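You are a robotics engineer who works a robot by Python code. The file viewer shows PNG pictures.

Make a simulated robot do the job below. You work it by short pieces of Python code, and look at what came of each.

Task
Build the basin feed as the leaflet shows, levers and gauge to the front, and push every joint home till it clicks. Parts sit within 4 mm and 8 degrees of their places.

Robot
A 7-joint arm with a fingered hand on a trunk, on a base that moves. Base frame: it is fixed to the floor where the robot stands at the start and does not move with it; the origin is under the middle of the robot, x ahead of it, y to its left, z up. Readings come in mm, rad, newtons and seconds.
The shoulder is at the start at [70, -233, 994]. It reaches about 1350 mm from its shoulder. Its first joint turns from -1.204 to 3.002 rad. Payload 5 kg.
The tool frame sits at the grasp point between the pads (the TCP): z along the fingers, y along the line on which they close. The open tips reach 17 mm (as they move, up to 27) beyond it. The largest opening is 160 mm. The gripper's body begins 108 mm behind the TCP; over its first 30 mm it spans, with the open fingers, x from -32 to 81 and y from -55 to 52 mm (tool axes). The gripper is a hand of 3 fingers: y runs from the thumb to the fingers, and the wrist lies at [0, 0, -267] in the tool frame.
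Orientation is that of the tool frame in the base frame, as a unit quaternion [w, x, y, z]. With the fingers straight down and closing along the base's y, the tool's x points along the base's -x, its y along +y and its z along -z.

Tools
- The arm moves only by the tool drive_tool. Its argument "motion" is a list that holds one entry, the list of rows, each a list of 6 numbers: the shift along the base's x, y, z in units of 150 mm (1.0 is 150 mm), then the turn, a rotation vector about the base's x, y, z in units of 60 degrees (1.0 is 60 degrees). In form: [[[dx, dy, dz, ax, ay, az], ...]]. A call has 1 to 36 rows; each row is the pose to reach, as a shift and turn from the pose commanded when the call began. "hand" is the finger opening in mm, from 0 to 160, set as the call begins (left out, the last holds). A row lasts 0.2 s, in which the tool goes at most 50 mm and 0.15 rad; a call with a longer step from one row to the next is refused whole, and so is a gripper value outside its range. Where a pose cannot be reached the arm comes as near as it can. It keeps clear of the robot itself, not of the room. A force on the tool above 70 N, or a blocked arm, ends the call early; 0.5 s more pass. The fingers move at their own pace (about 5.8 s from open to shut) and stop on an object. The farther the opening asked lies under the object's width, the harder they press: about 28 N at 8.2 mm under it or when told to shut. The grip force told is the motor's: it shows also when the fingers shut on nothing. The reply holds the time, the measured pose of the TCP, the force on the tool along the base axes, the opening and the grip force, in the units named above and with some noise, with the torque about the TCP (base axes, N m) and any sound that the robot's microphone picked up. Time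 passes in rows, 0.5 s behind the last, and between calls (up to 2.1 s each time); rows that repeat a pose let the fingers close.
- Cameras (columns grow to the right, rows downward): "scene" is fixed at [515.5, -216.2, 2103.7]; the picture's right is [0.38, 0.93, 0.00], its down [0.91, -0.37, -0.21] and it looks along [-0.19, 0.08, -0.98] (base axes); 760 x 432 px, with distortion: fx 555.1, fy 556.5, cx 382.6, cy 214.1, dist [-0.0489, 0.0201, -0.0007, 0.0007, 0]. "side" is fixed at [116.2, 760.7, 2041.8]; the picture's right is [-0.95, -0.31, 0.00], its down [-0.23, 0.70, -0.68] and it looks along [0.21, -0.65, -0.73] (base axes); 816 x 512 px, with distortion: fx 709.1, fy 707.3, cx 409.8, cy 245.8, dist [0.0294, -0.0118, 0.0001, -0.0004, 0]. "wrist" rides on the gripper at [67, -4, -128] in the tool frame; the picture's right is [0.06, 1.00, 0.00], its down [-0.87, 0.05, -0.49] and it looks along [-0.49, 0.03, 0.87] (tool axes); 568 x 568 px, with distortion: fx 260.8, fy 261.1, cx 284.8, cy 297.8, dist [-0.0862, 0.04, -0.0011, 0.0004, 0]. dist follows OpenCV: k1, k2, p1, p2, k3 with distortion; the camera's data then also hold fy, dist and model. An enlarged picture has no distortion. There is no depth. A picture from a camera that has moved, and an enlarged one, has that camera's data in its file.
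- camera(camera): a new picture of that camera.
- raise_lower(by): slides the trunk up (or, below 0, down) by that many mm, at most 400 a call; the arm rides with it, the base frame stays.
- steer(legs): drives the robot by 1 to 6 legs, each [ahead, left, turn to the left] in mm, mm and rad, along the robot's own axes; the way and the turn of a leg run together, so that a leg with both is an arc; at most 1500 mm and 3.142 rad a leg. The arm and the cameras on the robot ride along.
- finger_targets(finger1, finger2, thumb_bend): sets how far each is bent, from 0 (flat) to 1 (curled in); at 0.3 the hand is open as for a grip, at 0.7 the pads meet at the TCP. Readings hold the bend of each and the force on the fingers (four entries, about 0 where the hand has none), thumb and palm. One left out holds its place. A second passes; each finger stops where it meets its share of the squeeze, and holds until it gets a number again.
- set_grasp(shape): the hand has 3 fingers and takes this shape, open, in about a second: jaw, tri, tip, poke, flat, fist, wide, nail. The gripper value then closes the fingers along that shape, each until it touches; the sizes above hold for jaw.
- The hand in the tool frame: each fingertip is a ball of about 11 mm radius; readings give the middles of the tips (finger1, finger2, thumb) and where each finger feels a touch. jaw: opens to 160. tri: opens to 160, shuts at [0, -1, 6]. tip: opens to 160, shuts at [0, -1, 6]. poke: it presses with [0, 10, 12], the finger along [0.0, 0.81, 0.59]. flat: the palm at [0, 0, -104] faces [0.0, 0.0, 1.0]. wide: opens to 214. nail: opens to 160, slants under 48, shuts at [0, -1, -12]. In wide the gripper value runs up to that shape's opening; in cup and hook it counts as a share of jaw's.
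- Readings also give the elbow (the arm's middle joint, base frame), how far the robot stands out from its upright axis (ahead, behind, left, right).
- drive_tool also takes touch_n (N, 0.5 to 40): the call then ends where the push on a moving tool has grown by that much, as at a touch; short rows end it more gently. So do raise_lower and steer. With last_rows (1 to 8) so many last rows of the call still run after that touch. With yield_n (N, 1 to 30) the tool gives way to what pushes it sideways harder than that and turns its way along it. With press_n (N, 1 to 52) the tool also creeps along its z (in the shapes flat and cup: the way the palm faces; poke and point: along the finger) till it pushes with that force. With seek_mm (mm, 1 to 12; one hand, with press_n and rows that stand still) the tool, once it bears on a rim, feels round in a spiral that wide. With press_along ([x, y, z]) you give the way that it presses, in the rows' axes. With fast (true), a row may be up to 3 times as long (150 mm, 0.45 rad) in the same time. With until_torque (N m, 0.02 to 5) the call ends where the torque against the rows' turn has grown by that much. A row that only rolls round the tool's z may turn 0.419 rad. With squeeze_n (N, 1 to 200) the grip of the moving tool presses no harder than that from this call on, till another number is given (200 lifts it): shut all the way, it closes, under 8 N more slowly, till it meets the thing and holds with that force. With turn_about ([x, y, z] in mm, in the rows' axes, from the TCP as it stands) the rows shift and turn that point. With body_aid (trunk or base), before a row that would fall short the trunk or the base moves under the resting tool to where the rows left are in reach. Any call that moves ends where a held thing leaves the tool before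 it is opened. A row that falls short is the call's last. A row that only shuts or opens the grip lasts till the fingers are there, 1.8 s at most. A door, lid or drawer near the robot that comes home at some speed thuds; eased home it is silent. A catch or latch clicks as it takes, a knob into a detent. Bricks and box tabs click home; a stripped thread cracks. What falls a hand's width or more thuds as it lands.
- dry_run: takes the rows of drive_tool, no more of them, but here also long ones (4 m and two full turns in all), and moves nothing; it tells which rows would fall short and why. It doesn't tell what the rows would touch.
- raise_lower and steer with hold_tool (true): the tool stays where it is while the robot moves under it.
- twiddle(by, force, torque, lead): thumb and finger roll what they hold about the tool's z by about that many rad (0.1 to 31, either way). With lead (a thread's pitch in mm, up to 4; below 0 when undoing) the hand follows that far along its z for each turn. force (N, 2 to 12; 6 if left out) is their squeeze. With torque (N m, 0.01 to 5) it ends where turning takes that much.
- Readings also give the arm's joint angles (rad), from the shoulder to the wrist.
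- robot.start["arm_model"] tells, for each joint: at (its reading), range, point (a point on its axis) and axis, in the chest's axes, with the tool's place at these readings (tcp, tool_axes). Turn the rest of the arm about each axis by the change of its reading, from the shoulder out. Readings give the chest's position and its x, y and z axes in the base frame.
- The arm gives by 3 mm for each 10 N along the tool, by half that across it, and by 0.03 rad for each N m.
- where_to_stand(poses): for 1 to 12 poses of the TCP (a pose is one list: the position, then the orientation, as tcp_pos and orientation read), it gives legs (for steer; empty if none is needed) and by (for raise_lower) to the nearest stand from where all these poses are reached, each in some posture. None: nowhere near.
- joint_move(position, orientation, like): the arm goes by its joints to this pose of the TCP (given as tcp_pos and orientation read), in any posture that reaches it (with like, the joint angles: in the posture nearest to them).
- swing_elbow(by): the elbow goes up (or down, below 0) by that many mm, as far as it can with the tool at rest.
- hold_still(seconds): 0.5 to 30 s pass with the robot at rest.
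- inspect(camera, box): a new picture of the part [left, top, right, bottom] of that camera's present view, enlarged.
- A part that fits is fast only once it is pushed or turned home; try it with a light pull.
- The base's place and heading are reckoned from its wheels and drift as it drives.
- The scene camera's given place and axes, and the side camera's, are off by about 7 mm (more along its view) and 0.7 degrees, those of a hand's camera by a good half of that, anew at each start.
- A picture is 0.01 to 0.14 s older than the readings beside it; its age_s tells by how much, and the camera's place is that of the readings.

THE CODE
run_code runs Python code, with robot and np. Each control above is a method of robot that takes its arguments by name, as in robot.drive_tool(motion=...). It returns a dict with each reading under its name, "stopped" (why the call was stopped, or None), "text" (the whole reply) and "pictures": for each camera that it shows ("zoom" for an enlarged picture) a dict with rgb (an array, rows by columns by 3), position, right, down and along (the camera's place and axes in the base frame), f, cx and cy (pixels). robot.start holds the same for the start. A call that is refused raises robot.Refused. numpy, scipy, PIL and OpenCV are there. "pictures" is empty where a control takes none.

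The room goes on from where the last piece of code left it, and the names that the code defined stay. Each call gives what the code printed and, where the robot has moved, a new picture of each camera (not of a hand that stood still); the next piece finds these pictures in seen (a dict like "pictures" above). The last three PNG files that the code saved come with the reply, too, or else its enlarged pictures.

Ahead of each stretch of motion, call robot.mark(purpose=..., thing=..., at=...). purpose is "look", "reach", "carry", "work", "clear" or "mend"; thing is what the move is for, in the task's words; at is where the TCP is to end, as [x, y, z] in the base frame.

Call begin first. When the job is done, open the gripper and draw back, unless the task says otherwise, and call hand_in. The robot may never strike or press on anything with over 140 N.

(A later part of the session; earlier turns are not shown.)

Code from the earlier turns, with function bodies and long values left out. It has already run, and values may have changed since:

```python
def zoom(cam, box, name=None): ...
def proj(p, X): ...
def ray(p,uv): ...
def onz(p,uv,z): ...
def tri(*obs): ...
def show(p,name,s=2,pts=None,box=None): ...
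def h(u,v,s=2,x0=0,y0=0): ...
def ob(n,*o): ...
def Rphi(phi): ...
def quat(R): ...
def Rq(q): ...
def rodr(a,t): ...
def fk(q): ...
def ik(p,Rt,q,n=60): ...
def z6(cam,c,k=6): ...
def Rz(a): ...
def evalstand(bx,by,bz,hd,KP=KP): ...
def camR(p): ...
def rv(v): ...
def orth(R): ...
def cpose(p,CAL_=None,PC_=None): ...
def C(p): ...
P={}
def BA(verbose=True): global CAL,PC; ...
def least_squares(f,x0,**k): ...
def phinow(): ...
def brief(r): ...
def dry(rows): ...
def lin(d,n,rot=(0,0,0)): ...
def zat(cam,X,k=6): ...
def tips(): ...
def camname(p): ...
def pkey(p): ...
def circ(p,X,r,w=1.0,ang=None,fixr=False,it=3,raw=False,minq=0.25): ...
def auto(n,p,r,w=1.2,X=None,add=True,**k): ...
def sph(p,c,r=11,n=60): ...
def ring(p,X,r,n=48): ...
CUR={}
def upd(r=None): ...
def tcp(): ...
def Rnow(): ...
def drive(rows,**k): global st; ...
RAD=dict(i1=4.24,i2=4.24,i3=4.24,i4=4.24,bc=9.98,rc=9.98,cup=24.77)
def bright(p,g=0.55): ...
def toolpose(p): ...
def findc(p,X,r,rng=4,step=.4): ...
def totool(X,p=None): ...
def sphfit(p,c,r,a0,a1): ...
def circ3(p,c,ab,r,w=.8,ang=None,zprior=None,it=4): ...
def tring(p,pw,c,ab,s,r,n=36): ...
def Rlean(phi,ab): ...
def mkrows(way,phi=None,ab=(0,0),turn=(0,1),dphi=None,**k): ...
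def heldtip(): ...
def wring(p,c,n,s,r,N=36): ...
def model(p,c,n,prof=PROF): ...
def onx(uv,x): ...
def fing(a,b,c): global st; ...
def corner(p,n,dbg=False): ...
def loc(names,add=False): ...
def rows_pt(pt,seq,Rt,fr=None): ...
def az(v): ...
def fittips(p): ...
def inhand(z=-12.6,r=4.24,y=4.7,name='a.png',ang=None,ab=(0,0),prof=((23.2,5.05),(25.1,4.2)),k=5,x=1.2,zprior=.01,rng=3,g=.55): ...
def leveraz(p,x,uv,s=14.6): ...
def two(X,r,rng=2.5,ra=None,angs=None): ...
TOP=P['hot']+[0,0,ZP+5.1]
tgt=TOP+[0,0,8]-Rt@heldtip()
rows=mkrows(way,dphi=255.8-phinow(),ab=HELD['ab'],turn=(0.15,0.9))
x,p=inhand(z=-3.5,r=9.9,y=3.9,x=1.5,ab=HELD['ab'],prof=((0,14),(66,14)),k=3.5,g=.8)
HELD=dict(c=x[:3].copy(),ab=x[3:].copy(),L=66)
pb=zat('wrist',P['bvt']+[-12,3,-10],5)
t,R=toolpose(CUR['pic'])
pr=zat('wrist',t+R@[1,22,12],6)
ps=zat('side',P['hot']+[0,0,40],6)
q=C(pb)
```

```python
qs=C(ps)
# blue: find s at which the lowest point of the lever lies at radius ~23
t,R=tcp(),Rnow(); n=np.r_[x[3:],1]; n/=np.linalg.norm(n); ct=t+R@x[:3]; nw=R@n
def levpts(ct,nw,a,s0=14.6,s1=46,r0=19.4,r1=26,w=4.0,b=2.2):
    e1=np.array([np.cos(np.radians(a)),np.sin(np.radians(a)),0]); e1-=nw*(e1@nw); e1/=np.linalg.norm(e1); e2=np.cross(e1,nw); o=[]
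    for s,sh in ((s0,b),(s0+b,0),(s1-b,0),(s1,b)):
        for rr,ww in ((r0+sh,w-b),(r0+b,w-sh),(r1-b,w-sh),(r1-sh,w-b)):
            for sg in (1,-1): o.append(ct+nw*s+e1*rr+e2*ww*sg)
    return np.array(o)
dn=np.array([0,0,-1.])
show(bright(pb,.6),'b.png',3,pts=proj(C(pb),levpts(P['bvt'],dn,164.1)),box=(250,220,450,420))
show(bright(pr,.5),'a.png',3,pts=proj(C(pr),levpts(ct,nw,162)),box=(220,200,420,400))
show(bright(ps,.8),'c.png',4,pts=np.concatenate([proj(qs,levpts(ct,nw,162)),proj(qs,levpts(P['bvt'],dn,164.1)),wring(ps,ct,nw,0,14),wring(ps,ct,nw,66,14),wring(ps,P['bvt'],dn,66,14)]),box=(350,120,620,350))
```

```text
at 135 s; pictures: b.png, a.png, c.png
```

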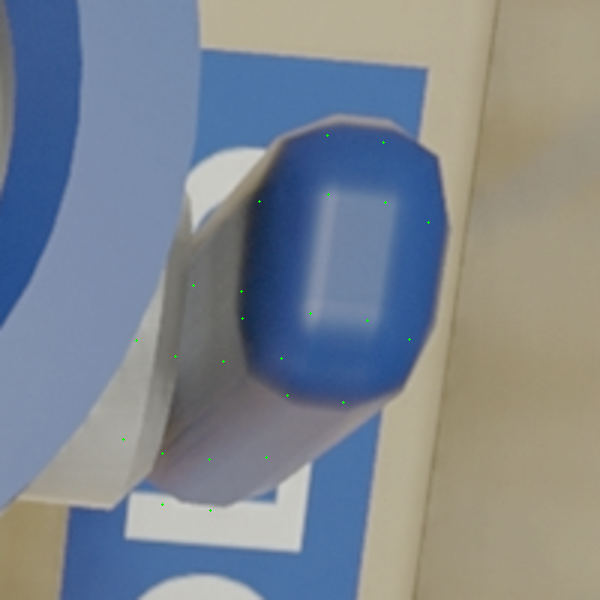

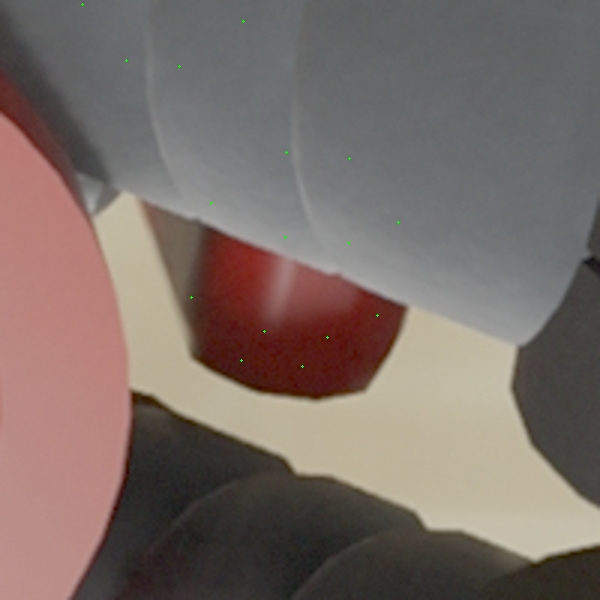

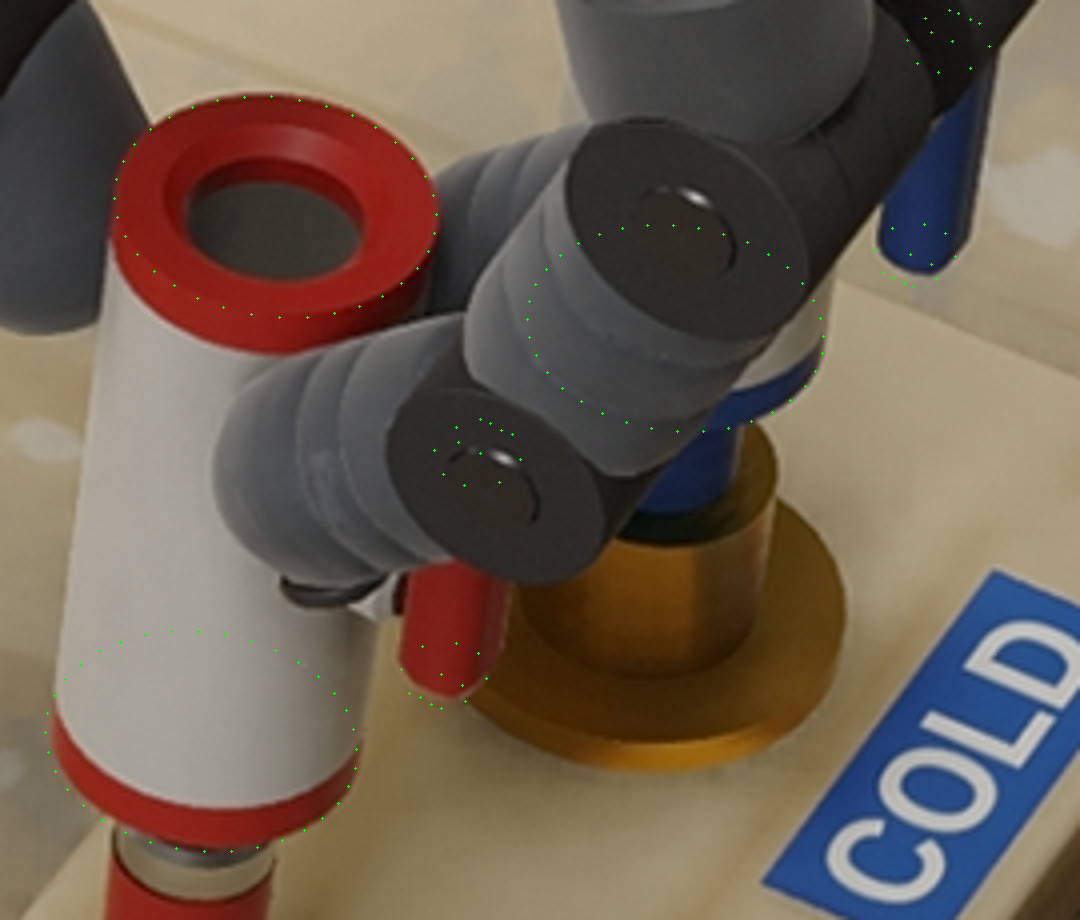

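```python
Rt=Rlean(258.8,HELD['ab']); tip=heldtip()
robot.mark(purpose='work',thing='red valve',at=[float(v) for v in TOP+[0,0,-22]-Rt@tip])
seq=[TOP+[0,0,z] for z in (7,4,1,-2,-5,-8,-11,-14,-16)]
r=drive(rows_pt(tip,seq,Rt,fr=[.6,1]),touch_n=6)
loc(['cl','hl','cup','or','bvt','mk','bc'])
x,p=inhand(z=-3.5,r=9.9,y=3.9,x=1.5,ab=HELD['ab'],prof=((0,14),(66,14)),k=3.5,g=.8,name=None)
HELD=dict(c=x[:3].copy(),ab=x[3:].copy(),L=66)
print('tip-top',tcp()+Rnow()@heldtip()-TOP,'axis',Rnow()@np.r_[HELD['ab'],1])
```

```text
t 137.4 tcp [286.3, -301.2, 986.7] phi 258.7 tilt [-39. -16.] F [0.7, -0.9, 0.3] T [-0.02, -0.04, -0.04] w 19.1 g 25.2 stop stopped in row 9: the force on the tool changed by as much as was asked; the commanded pose now lies on the row's line, as far along as the tool got
   tips [[15.3, 19.5, 6.0], [-15.2, 17.6, 5.1], [0.0, -19.2, 4.6]] ff [10.7, 11.5, 0.0, 0.0, 21.7, 0.0] q [0.161, 2.241, -1.147, 1.819, -0.588, 0.442, -1.049]
    touch : [[9.9, 13.2, 4.7], [-10.2, 12.2, 5.2], [1.7, -11.0, 4.5]]
    joints allow a turn about the tool's z of : [4.363, -2.443]
    stopped in row 9 : the force on the tool changed by as much as was asked; the commanded pose now lies on the row's line, as far along as the tool got
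   cam-tcp [ 286.65 -302.28  985.86] phi 258.71 tilt [-39.  -18.1]
loc ['cl2', 'cl3', 'hl1', 'hl4', 'cup', 'bvt', 'mk', 'bc'] skip ['cl1', 'cl4', 'hl2', 'hl3', 'or'] res 0.28 true [ 285.46 -301.1   986.08] minus raw [-1.19  1.18  0.22] phi 258.77 tilt [-40.2 -16.5]
in hand [ 1.98  3.85 -3.7 ] tilt deg [-2.  -1.9] inl 0.89
tip-top [  0.114   0.296 -13.544] axis [-0.     0.012 -1.001]
at 137 s; pictures: scene, wrist, side, 670_zoom.png, 671_zoom.png, 672_zoom.png
```

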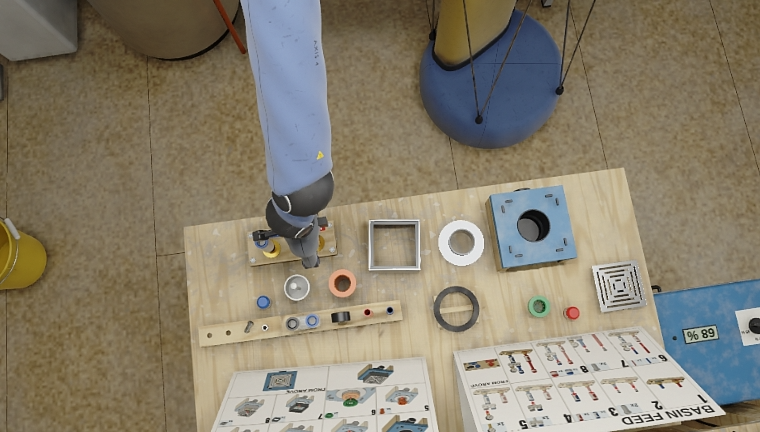

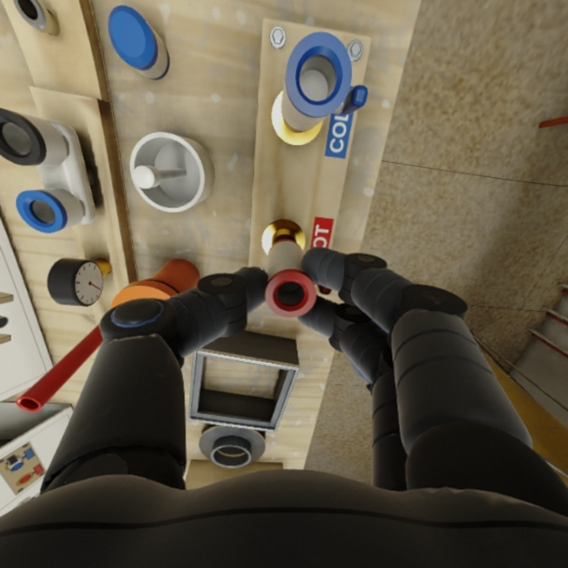

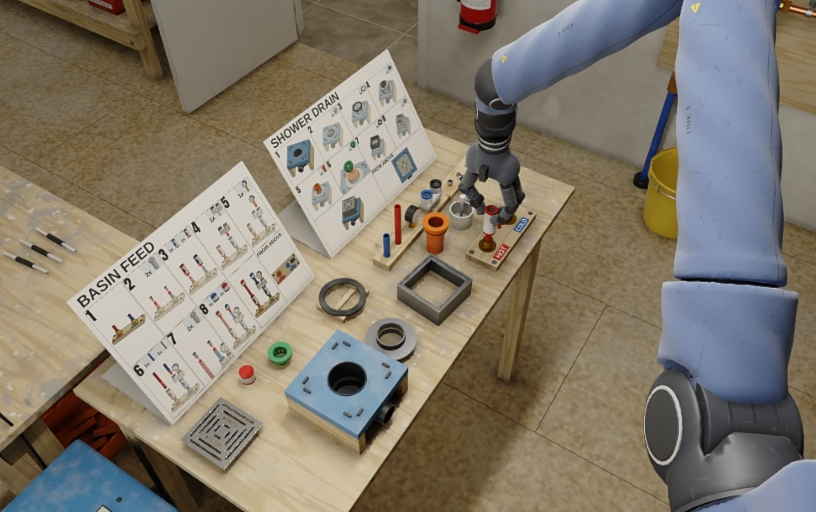

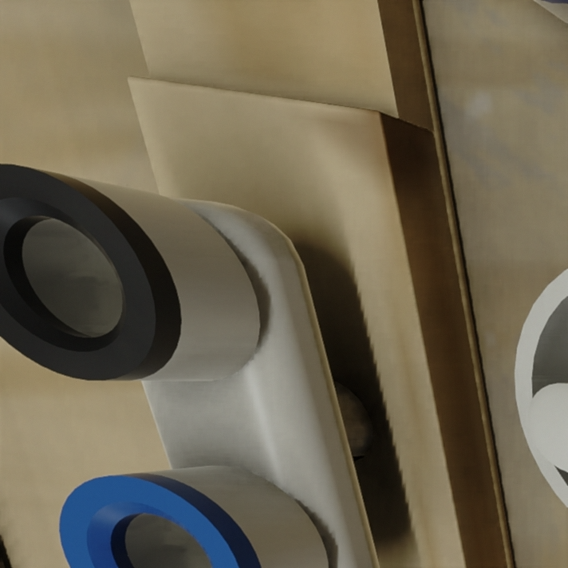

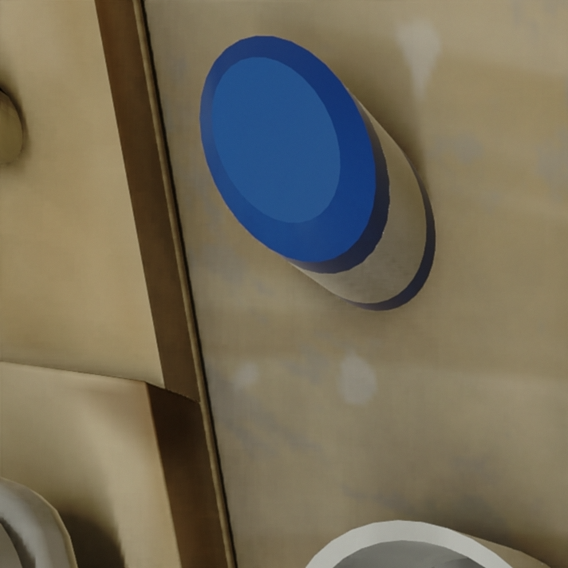

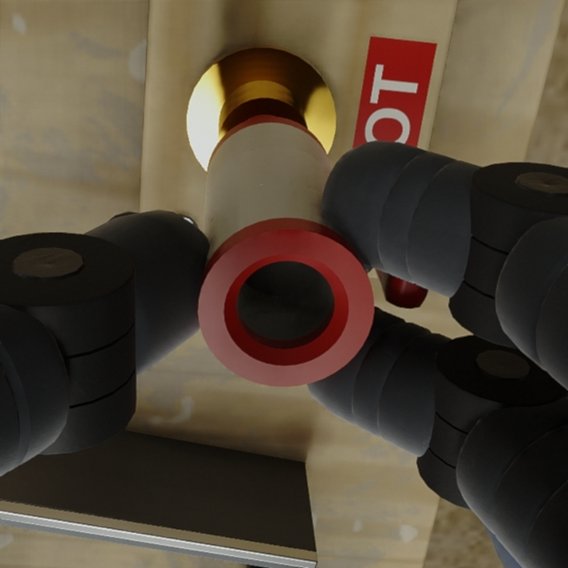

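```python
r=drive(lin([0,0,-20],8),touch_n=35,squeeze_n=40)
loc(['cl','hl','cup','bvt','bc'])
x,p=inhand(z=-4.5,r=9.9,y=3.9,x=1.5,ab=HELD['ab'],prof=((0,14),(66,14)),k=3.5,g=.8,name='a.png')
print('top',tcp()+Rnow()@x[:3],P['bvt'])
```

```text
t 139.2 tcp [285.5, -300.8, 975.2] phi 258.6 tilt [-39. -22.] F [0.0, 0.1, 21.6] T [0.02, 0.08, 0.04] w 19.8 g 28.2 stop None
   tips [[15.3, 19.5, 6.0], [-15.2, 17.6, 5.1], [0.6, -18.5, 3.3]] ff [14.4, 17.8, 0.1, 0.0, 28.4, 0.0] q [0.155, 2.222, -1.15, 1.81, -0.583, 0.429, -1.049]
    touch : [[8.5, 15.4, 4.7], [-9.6, 13.3, 5.1], [2.2, -9.6, 4.2]]
    joints allow a turn about the tool's z of : [4.189, -2.443]
    heard : snap
   cam-tcp [ 285.75 -300.81  975.25] phi 258.74 tilt [-38.7 -18.3]
loc ['cl2', 'cl3', 'hl1', 'hl4', 'cup', 'bvt', 'bc'] skip ['cl1', 'cl4', 'hl2', 'hl3'] res 0.07 true [ 285.34 -300.98  975.7 ] minus raw [-0.41 -0.17  0.45] phi 258.70 tilt [-38.6 -17.6]
in hand [ 2.    4.38 -5.25] tilt deg [-1.9 -2.5] inl 0.90
top [ 280.863 -301.988  981.139] [ 256.853 -398.497  981.462]
at 139 s; pictures: scene, wrist, side, a.png
```

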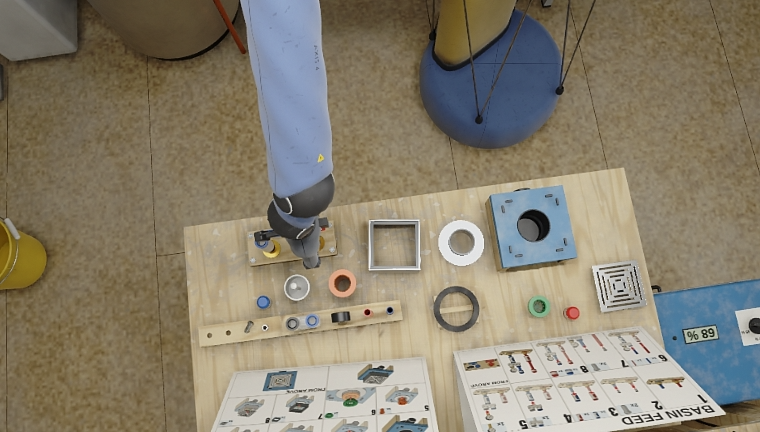

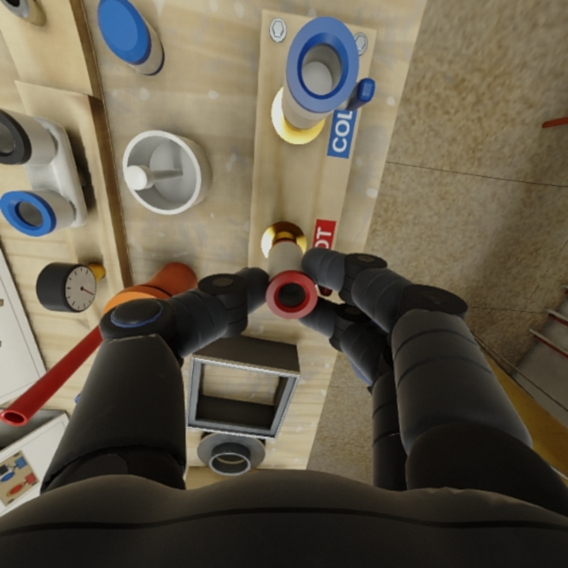

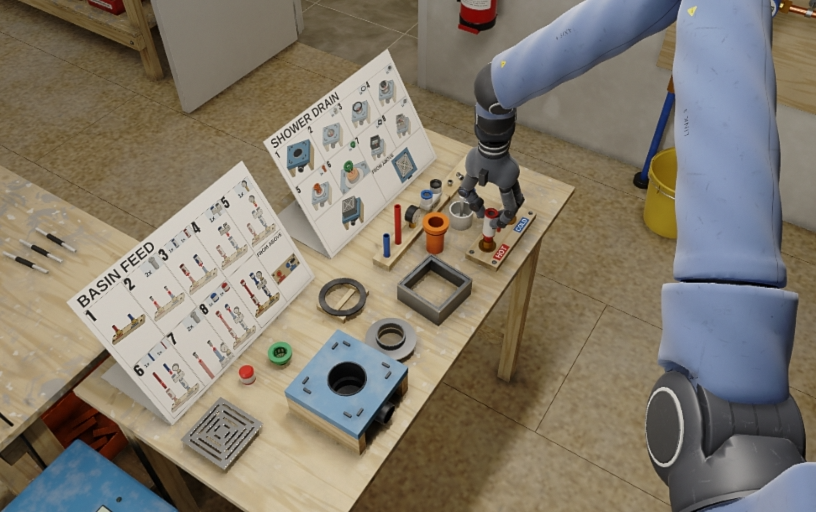

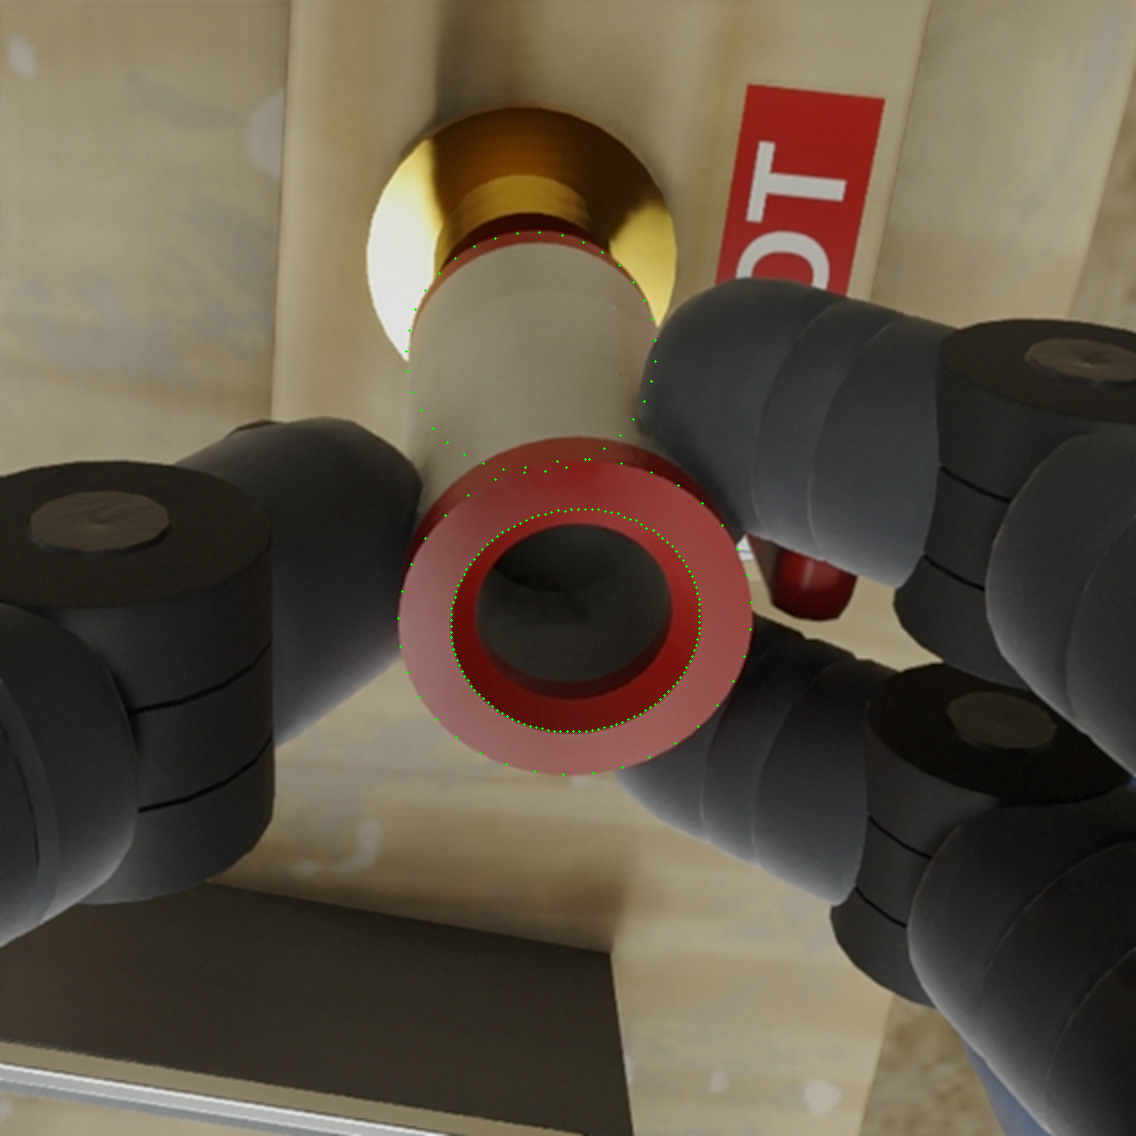

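```python
r=drive(lin([0,0,14],4))
loc(['cl','hl','cup','bvt','bc'])
x,p=inhand(z=-3.5,r=9.9,y=3.9,x=1.8,ab=HELD['ab'],prof=((0,14),(66,14)),k=3.5,g=.8,name=None)
print('top',tcp()+Rnow()@x[:3],P['bvt'])
RAD.pop('hi',None)
pg=zat('wrist',[457,-309,915],4); show(bright(pg,.6),'a.png',2)
pm=zat('side',[445,-345,915],6); show(bright(pm,.7),'b.png',2)
pc=zat('scene',[445,-345,915],6); show(bright(pc,.7),'c.png',2)
```

```text
t 140.3 tcp [285.5, -301.6, 978.1] phi 258.7 tilt [-40. -17.] F [1.5, 0.6, -8.1] T [0.07, -0.04, 0.01] w 18.8 g 27.9 stop None
   tips [[15.3, 19.5, 6.0], [-15.2, 17.6, 5.1], [0.0, -18.6, 4.3]] ff [11.3, 15.4, 0.0, 0.0, 22.0, 0.1] q [0.161, 2.232, -1.152, 1.819, -0.583, 0.433, -1.049]
    touch : [[9.3, 15.1, 6.6], [-9.8, 13.6, 6.8], [2.2, -9.1, 4.3]]
    joints allow a turn about the tool's z of : [4.363, -2.443]
   cam-tcp [ 284.64 -301.8   977.45] phi 258.67 tilt [-39.6 -16.6]
loc ['cl2', 'cl3', 'hl1', 'hl4', 'cup', 'bvt', 'bc'] skip ['cl1', 'cl4', 'hl2', 'hl3'] res 0.07 true [ 284.97 -301.31  977.63] minus raw [0.34 0.49 0.18] phi 258.71 tilt [-39.8 -14.1]
in hand [ 1.98  4.49 -3.44] tilt deg [-2.2 -3.2] inl 0.96
top [ 280.32  -302.324  981.269] [ 256.853 -398.497  981.462]
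at 140 s; pictures: scene, wrist, side, a.png, b.png, c.png
```

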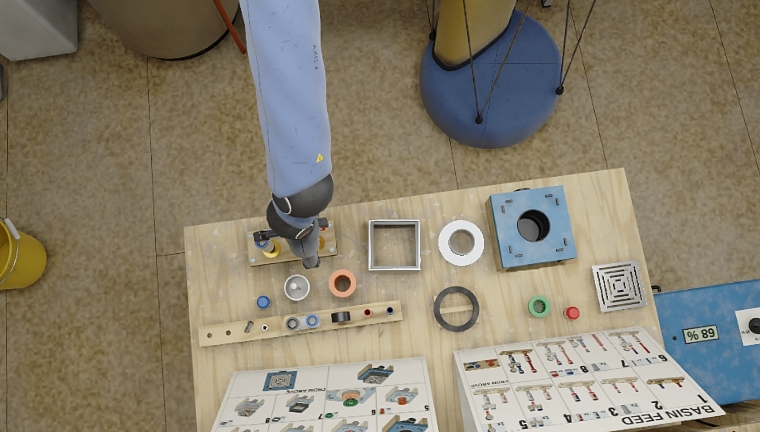

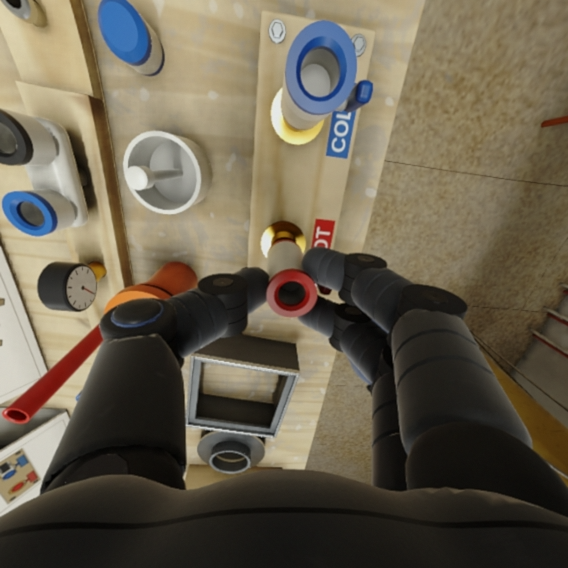

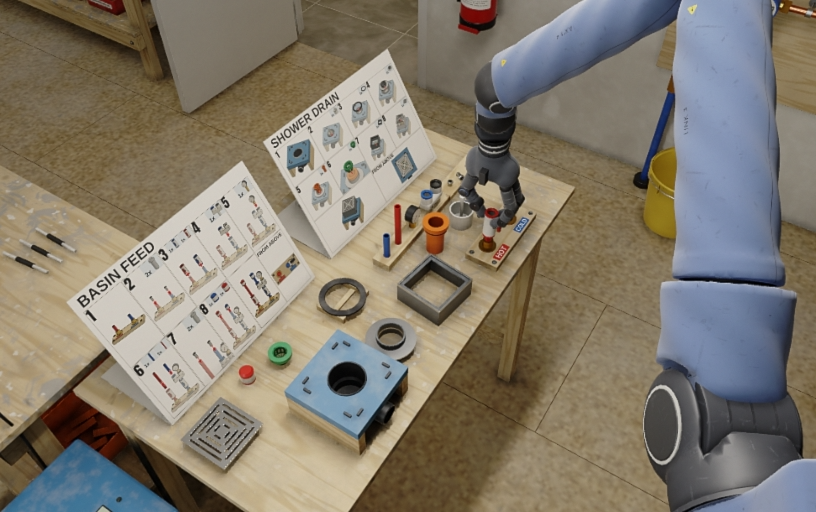

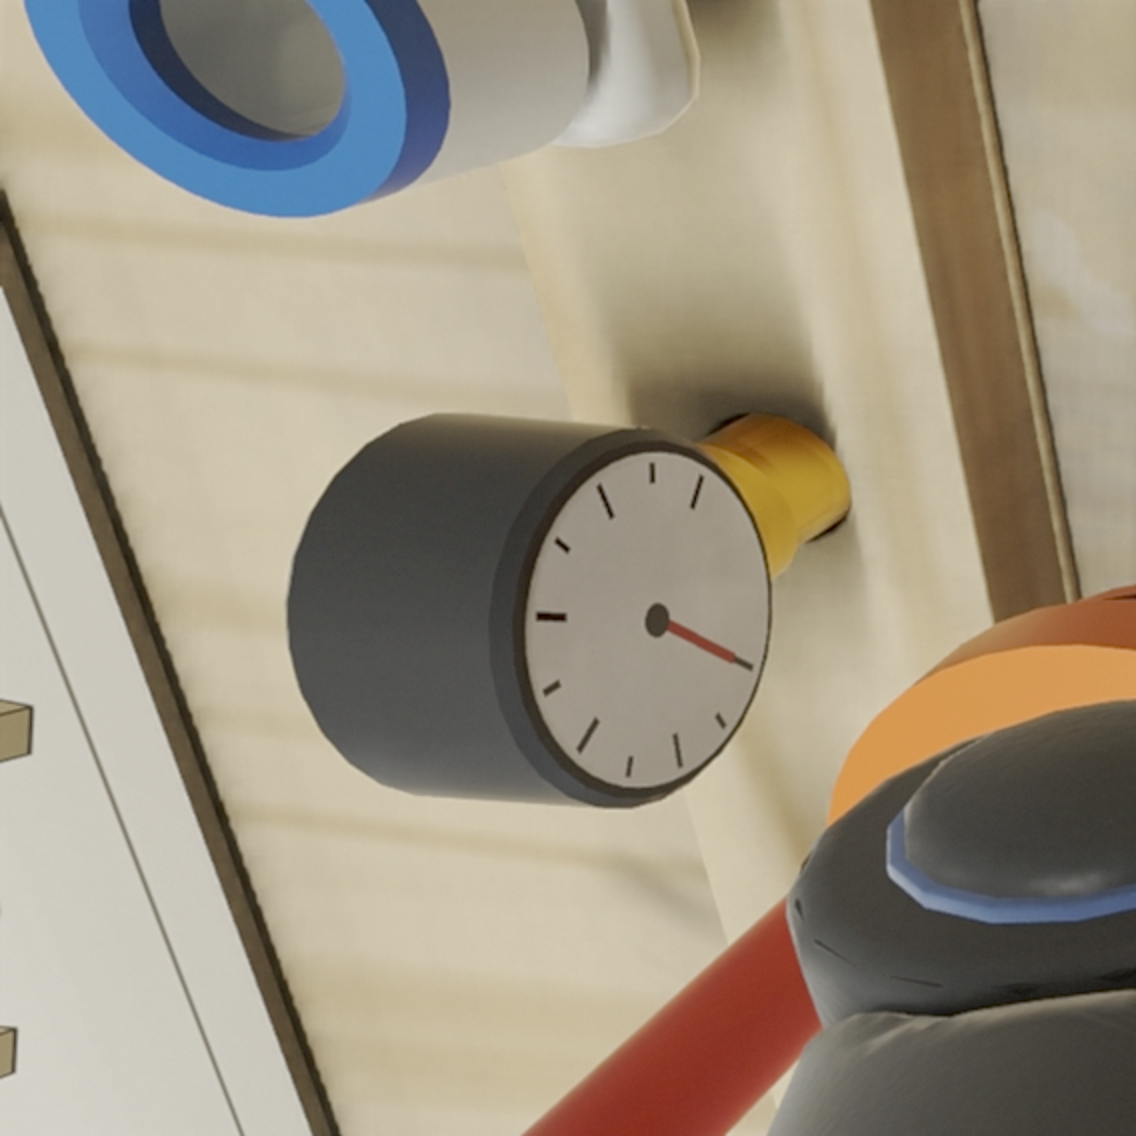

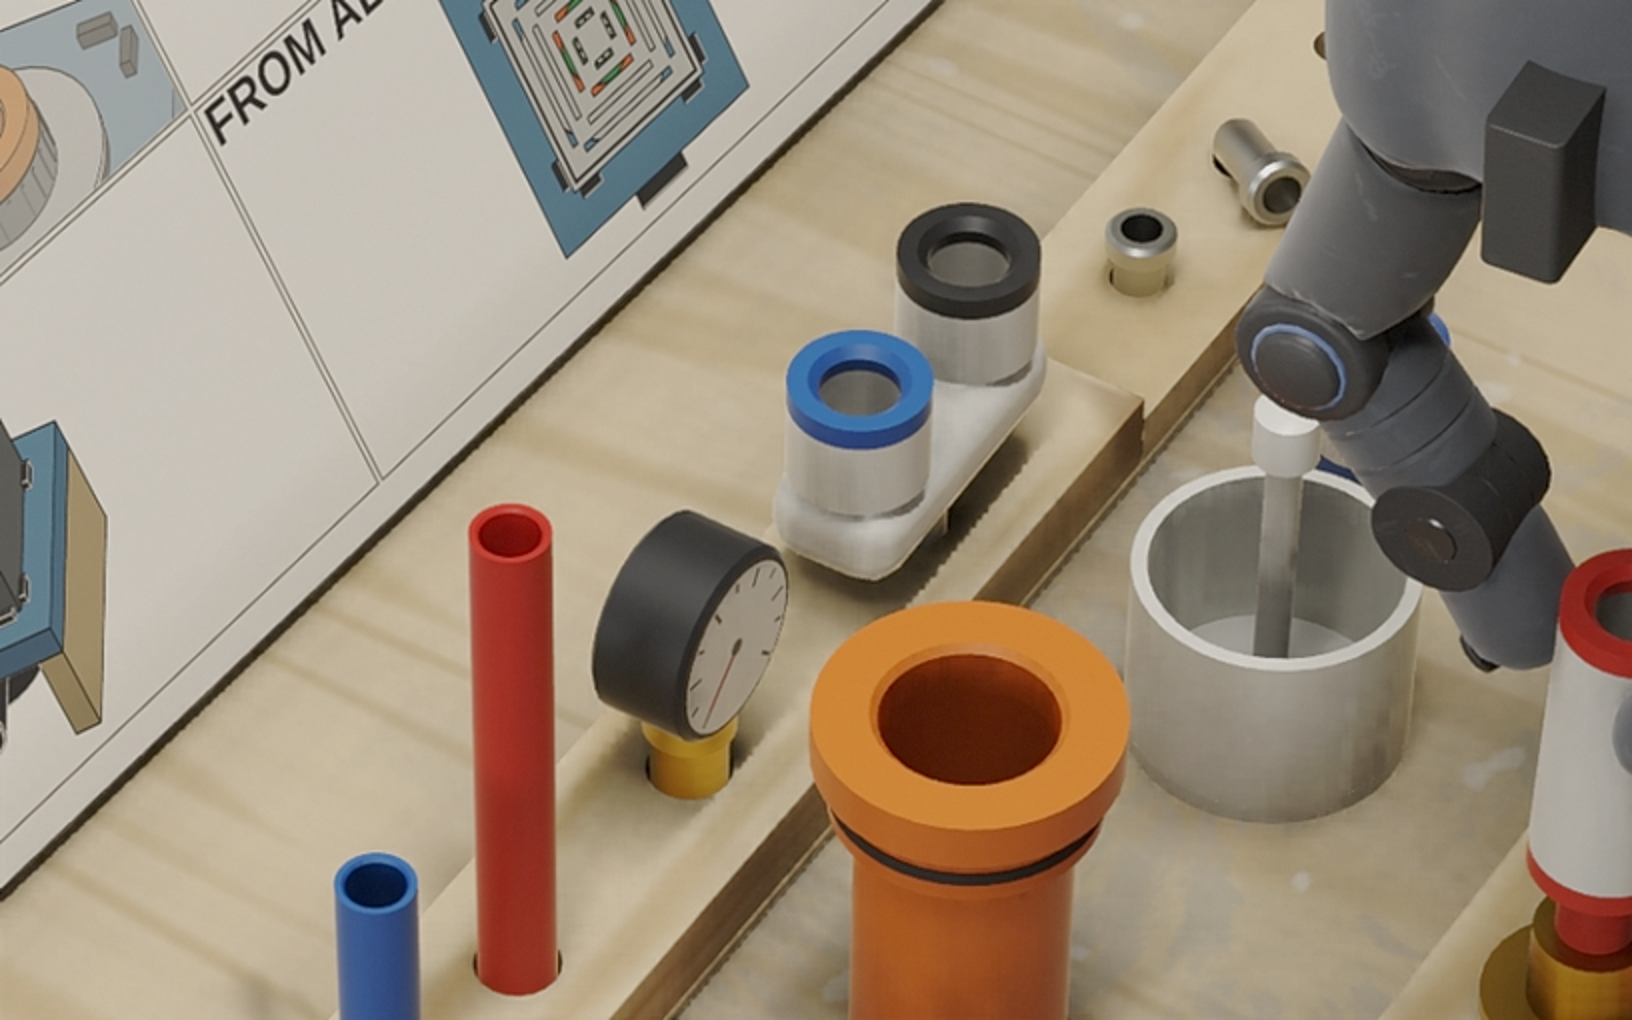

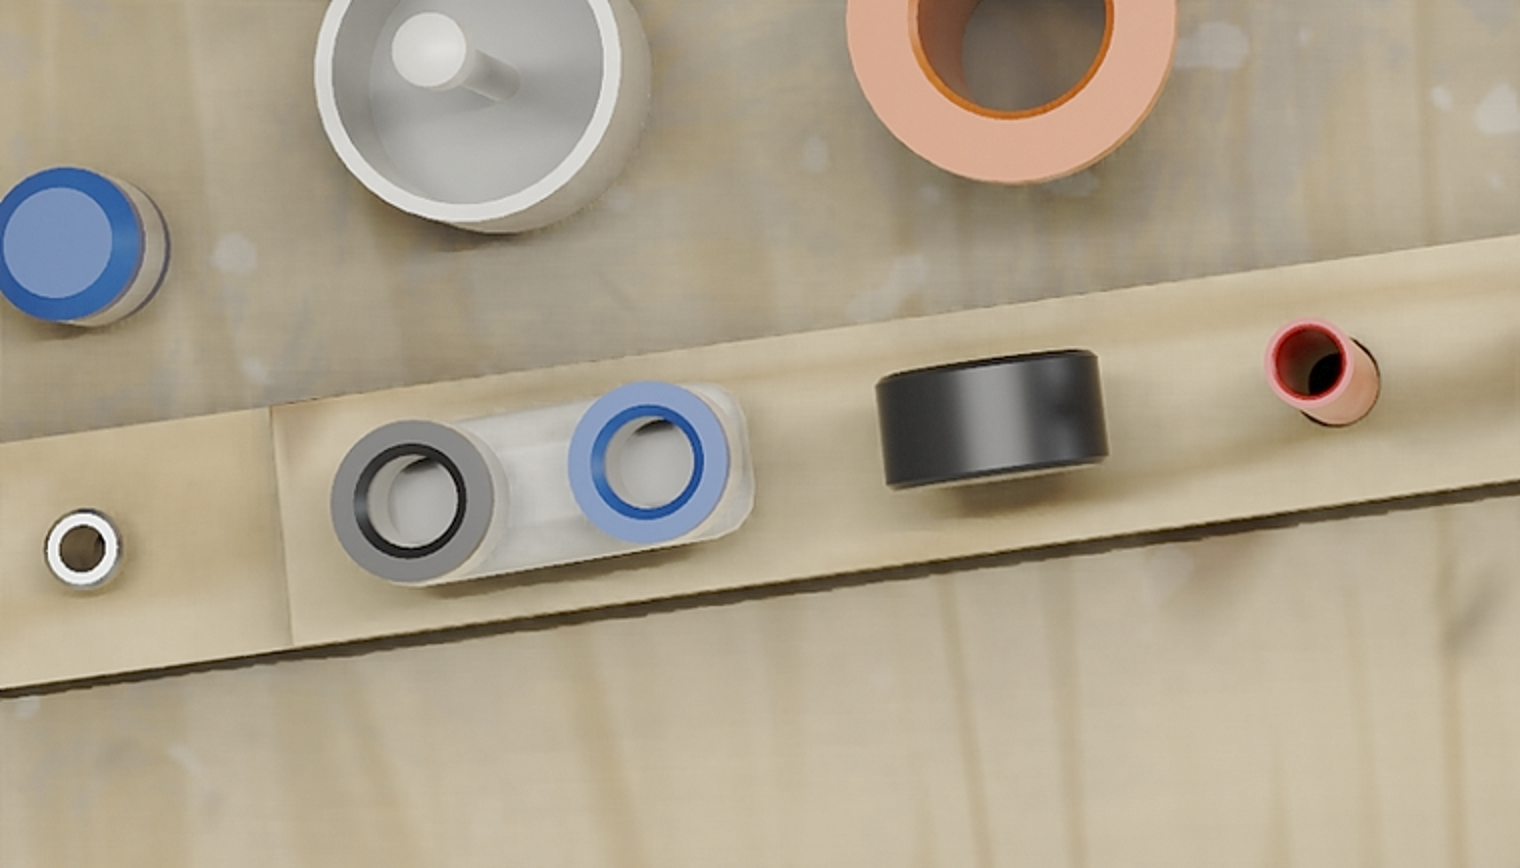

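```python
mk=two(P['mk'],9.9); mb=two(P['mb'],9.9); print(az(mb-mk),np.linalg.norm(mb-mk))
pw=zat('wrist',P['mb'],4); Y=circ(pw,findc(pw,P['mb'],9.9),9.9,.7); print(Y[:4])
# gauge: dial centre from wrist + side
G,e=tri((C(pg),h(657,620,2)),(C(pm),h(738,645,2))); print('dial centre',G,e)
Gt,e=tri((C(pg),h(538,616,2)),(C(pm),h(742,578,2))); print('top tick',Gt,e)
qc=C(pc)
for uv in [(875,383),(1097,355),(1108,456),(886,484)]: print(onz(qc,h(*uv,2),G[2]).round(2))
PG=dict(pg=pg,pm=pm,pc=pc)
show(bright(pw,.7),'a.png',1,pts=Y[4])
```

```text
scene [ 433.49 -403.63  933.37] r 9.90 inl 0.98
   side [ 433.42 -403.26  933.37] r 9.92 inl 0.75
  two [ 433.5  -403.68  933.  ] [0.0, 0.0]
   scene [ 442.75 -362.73  933.27] r 9.90 inl 1.00
   side [ 442.68 -362.63  933.27] r 9.91 inl 0.78
  two [ 442.72 -362.75  933.15] [0.0, 0.0]
77.2951064837112 41.95697446201681
(array([ 442.548, -362.595,  933.271]), np.float64(9.921062121814959), 0.030008510106697063, 0.75)
dial centre [ 447.449 -302.68   917.587] [0.0, 0.0]
top tick [ 448.636 -308.789  928.887] [0.2, 0.2]
[ 443.84 -322.09  917.59]
[ 453.99 -283.67  917.59]
[ 471.18 -288.23  917.59]
[ 461.05 -326.53  917.59]
at 140 s; pictures: a.png
```

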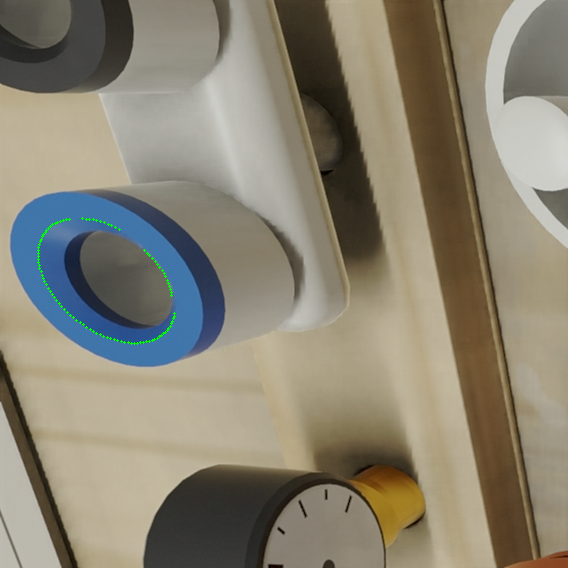

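```python
P['mk']=mk.copy(); P['mb']=mb.copy(); P['mk'][2]=P['mb'][2]=933.15
P['gd']=G.copy(); P['g']=np.array([457.5,-305.1,917.6])
robot.mark(purpose='clear',thing='red valve',at=[float(v) for v in tcp()+[0,0,38]])
r=drive([np.r_[np.array(d)/150,0,0,0] for d in ([0,0,-3],[0,0,-3],[0,0,2],[0,0,16],[0,0,34])],hand=31)
loc(['cl','hl','cup','bvt','bc','mb'])
pw=zat('wrist',P['hot']+[-8,2,48],4); Y=circ(pw,findc(pw,np.r_[P['hot'][:2],981.4],9.9),9.9,.7); print(Y[:4]); show(bright(pw,.7),'a.png',1.5,pts=Y[4]); PRV=pw
GM=np.array([1.4,-4.6]); M0=(P['mk']+P['mb'])/2; Rt=Rphi(257.3); tgt=M0-Rt@np.r_[GM,-1.5]; print(tgt)
rows=mkrows([np.r_[tgt[:2],1012],tgt+[0,0,1]],phi=257.3,rad=45); dry(rows)
```

```text
t 141.7 tcp [286.0, -300.3, 1014.5] phi 258.7 tilt [-39. -19.] F [-0.2, -0.2, 0.9] T [0.0, -0.02, 0.03] w 32.1 g 0.1 stop None
   tips [[15.2, 25.9, 6.3], [-14.7, 26.7, 6.4], [-0.2, -27.1, 4.5]] ff [0.1, 0.1, 0.1, 0.0, 0.0, 0.0] q [0.164, 2.279, -1.134, 1.824, -0.6, 0.476, -1.051]
    joints allow a turn about the tool's z of : [4.363, -2.269]
   cam-tcp [ 285.63 -299.21 1014.7 ] phi 258.66 tilt [-38.1 -17.5]
loc ['cl2', 'cl3', 'hl1', 'hl4', 'cup', 'bvt', 'bc', 'mb'] skip ['cl1', 'cl4', 'hl2', 'hl3'] res 0.08 true [ 285.84 -299.77 1014.9 ] minus raw [ 0.22 -0.56  0.2 ] phi 258.67 tilt [-38.9 -16.1]
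(array([ 280.199, -302.114,  981.4  ]), np.float64(9.903694456740867), 0.03423558152353341, 0.9)
[ 433.931 -380.834  931.65 ]
9 every row is in reach
fingertips at the last pose, as now bent (base frame): [[405.0, -390.0, 927.0], [412.0, -361.0, 927.0], [460.0, -387.0, 928.0]]
at 142 s; pictures: scene, wrist, side, a.png
```

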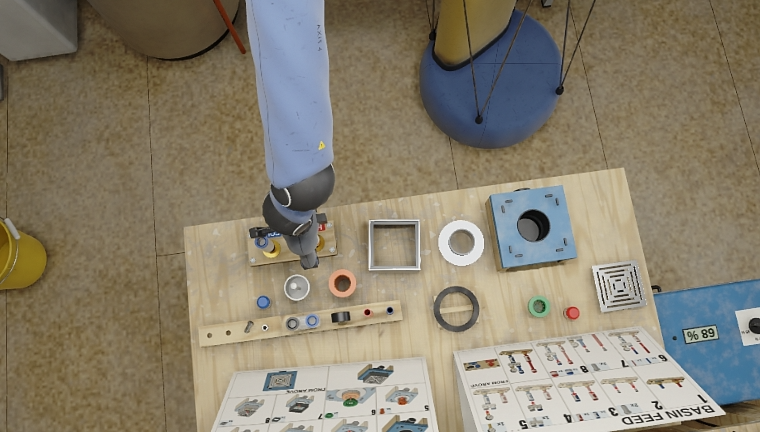

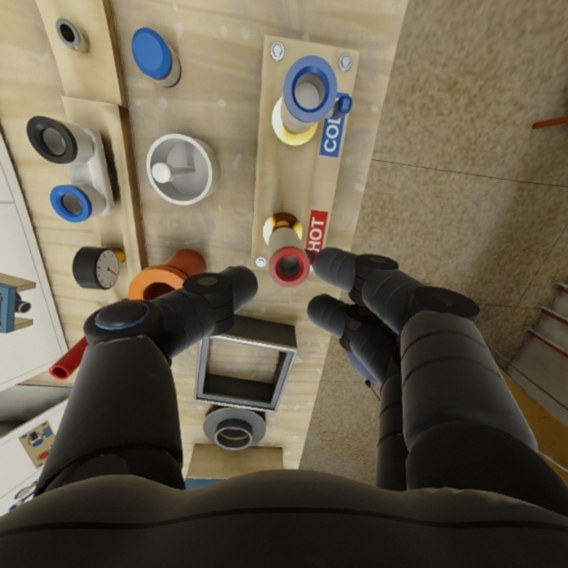

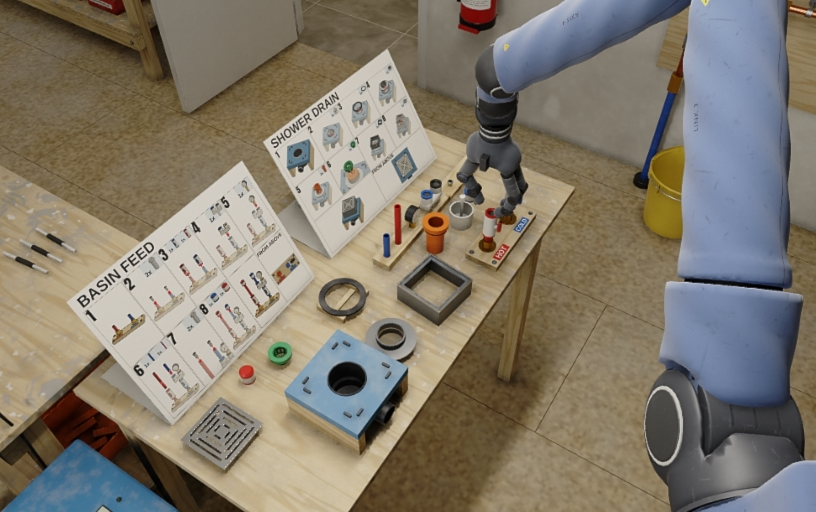

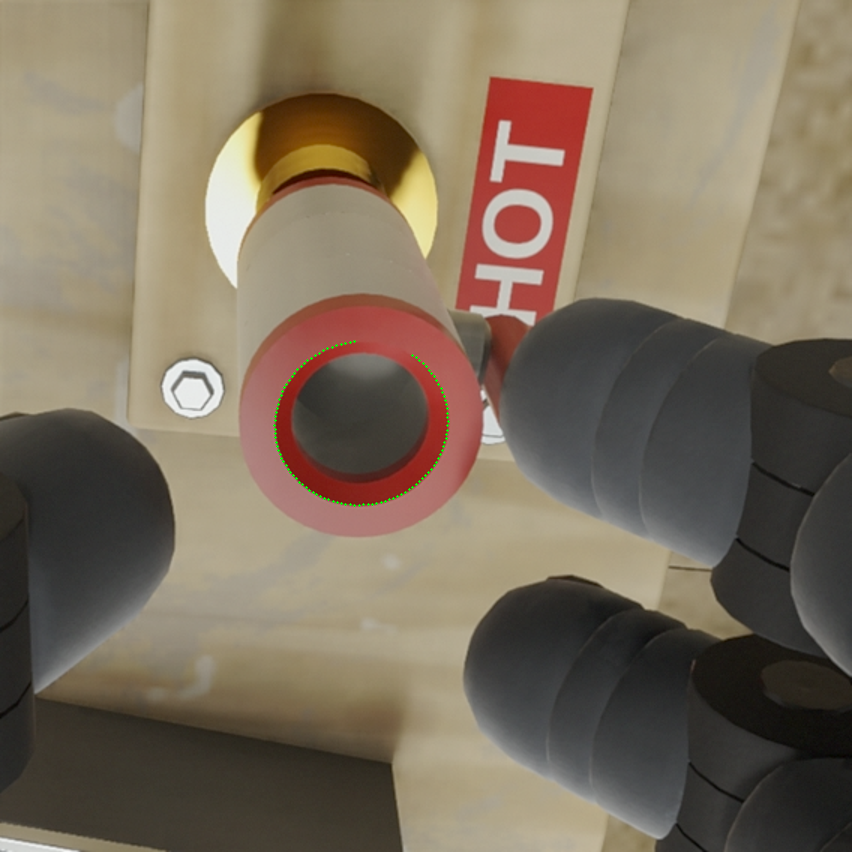

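```python
P['rvt']=Y[0].copy()
robot.mark(purpose='reach',thing='manifold',at=[float(v) for v in tgt])
rows=mkrows([np.r_[tgt[:2],1012],tgt+[0,0,.5]],phi=257.3,rad=42,acc=11)
r=drive(rows)
loc(['cl','hl','cup','bvt','bc','mb','mk','i4'])
print('mk',totool(P['mk']).round(2),'mb',totool(P['mb']).round(2),'mid',totool(M0).round(2))
pw=zat('wrist',M0-[0,0,10],2.5); show(bright(pw,.7),'a.png',2,pts=np.concatenate([ring(pw,P['mk'],9.9),ring(pw,P['mb'],9.9)]))
ps=zat('side',M0,6); show(bright(ps,.7),'b.png',1.5)
```

```text
t 144.3 tcp [433.8, -383.1, 930.2] phi 257.1 tilt [-4.  5.] F [0.5, -0.4, 0.1] T [0.02, -0.01, -0.02] w 30.8 g 0.0 stop None
   tips [[15.2, 25.9, 6.3], [-14.7, 26.7, 6.4], [-0.2, -27.3, 5.3]] ff [0.1, 0.1, 0.0, 0.0, 0.0, 0.0] q [-0.134, 2.009, -0.838, 1.368, -0.653, 0.597, -1.11]
    joints allow a turn about the tool's z of : [4.538, -2.967]
   cam-tcp [ 434.8  -382.93  931.56] phi 257.20 tilt [-3.3  4.4]
loc ['hl1', 'hl4', 'bc', 'mb', 'mk', 'i4'] skip ['cl3', 'hl2', 'hl3', 'cup'] res 0.14 true [ 432.85 -382.58  931.07] minus raw [-1.96  0.35 -0.49] phi 257.12 tilt [-4.1  5.5]
mk [20.41 -5.33 -2.2 ] mb [-21.55  -5.2   -2.01] mid [-0.57 -5.26 -2.1 ]
at 144 s; pictures: scene, wrist, side, a.png, b.png
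```

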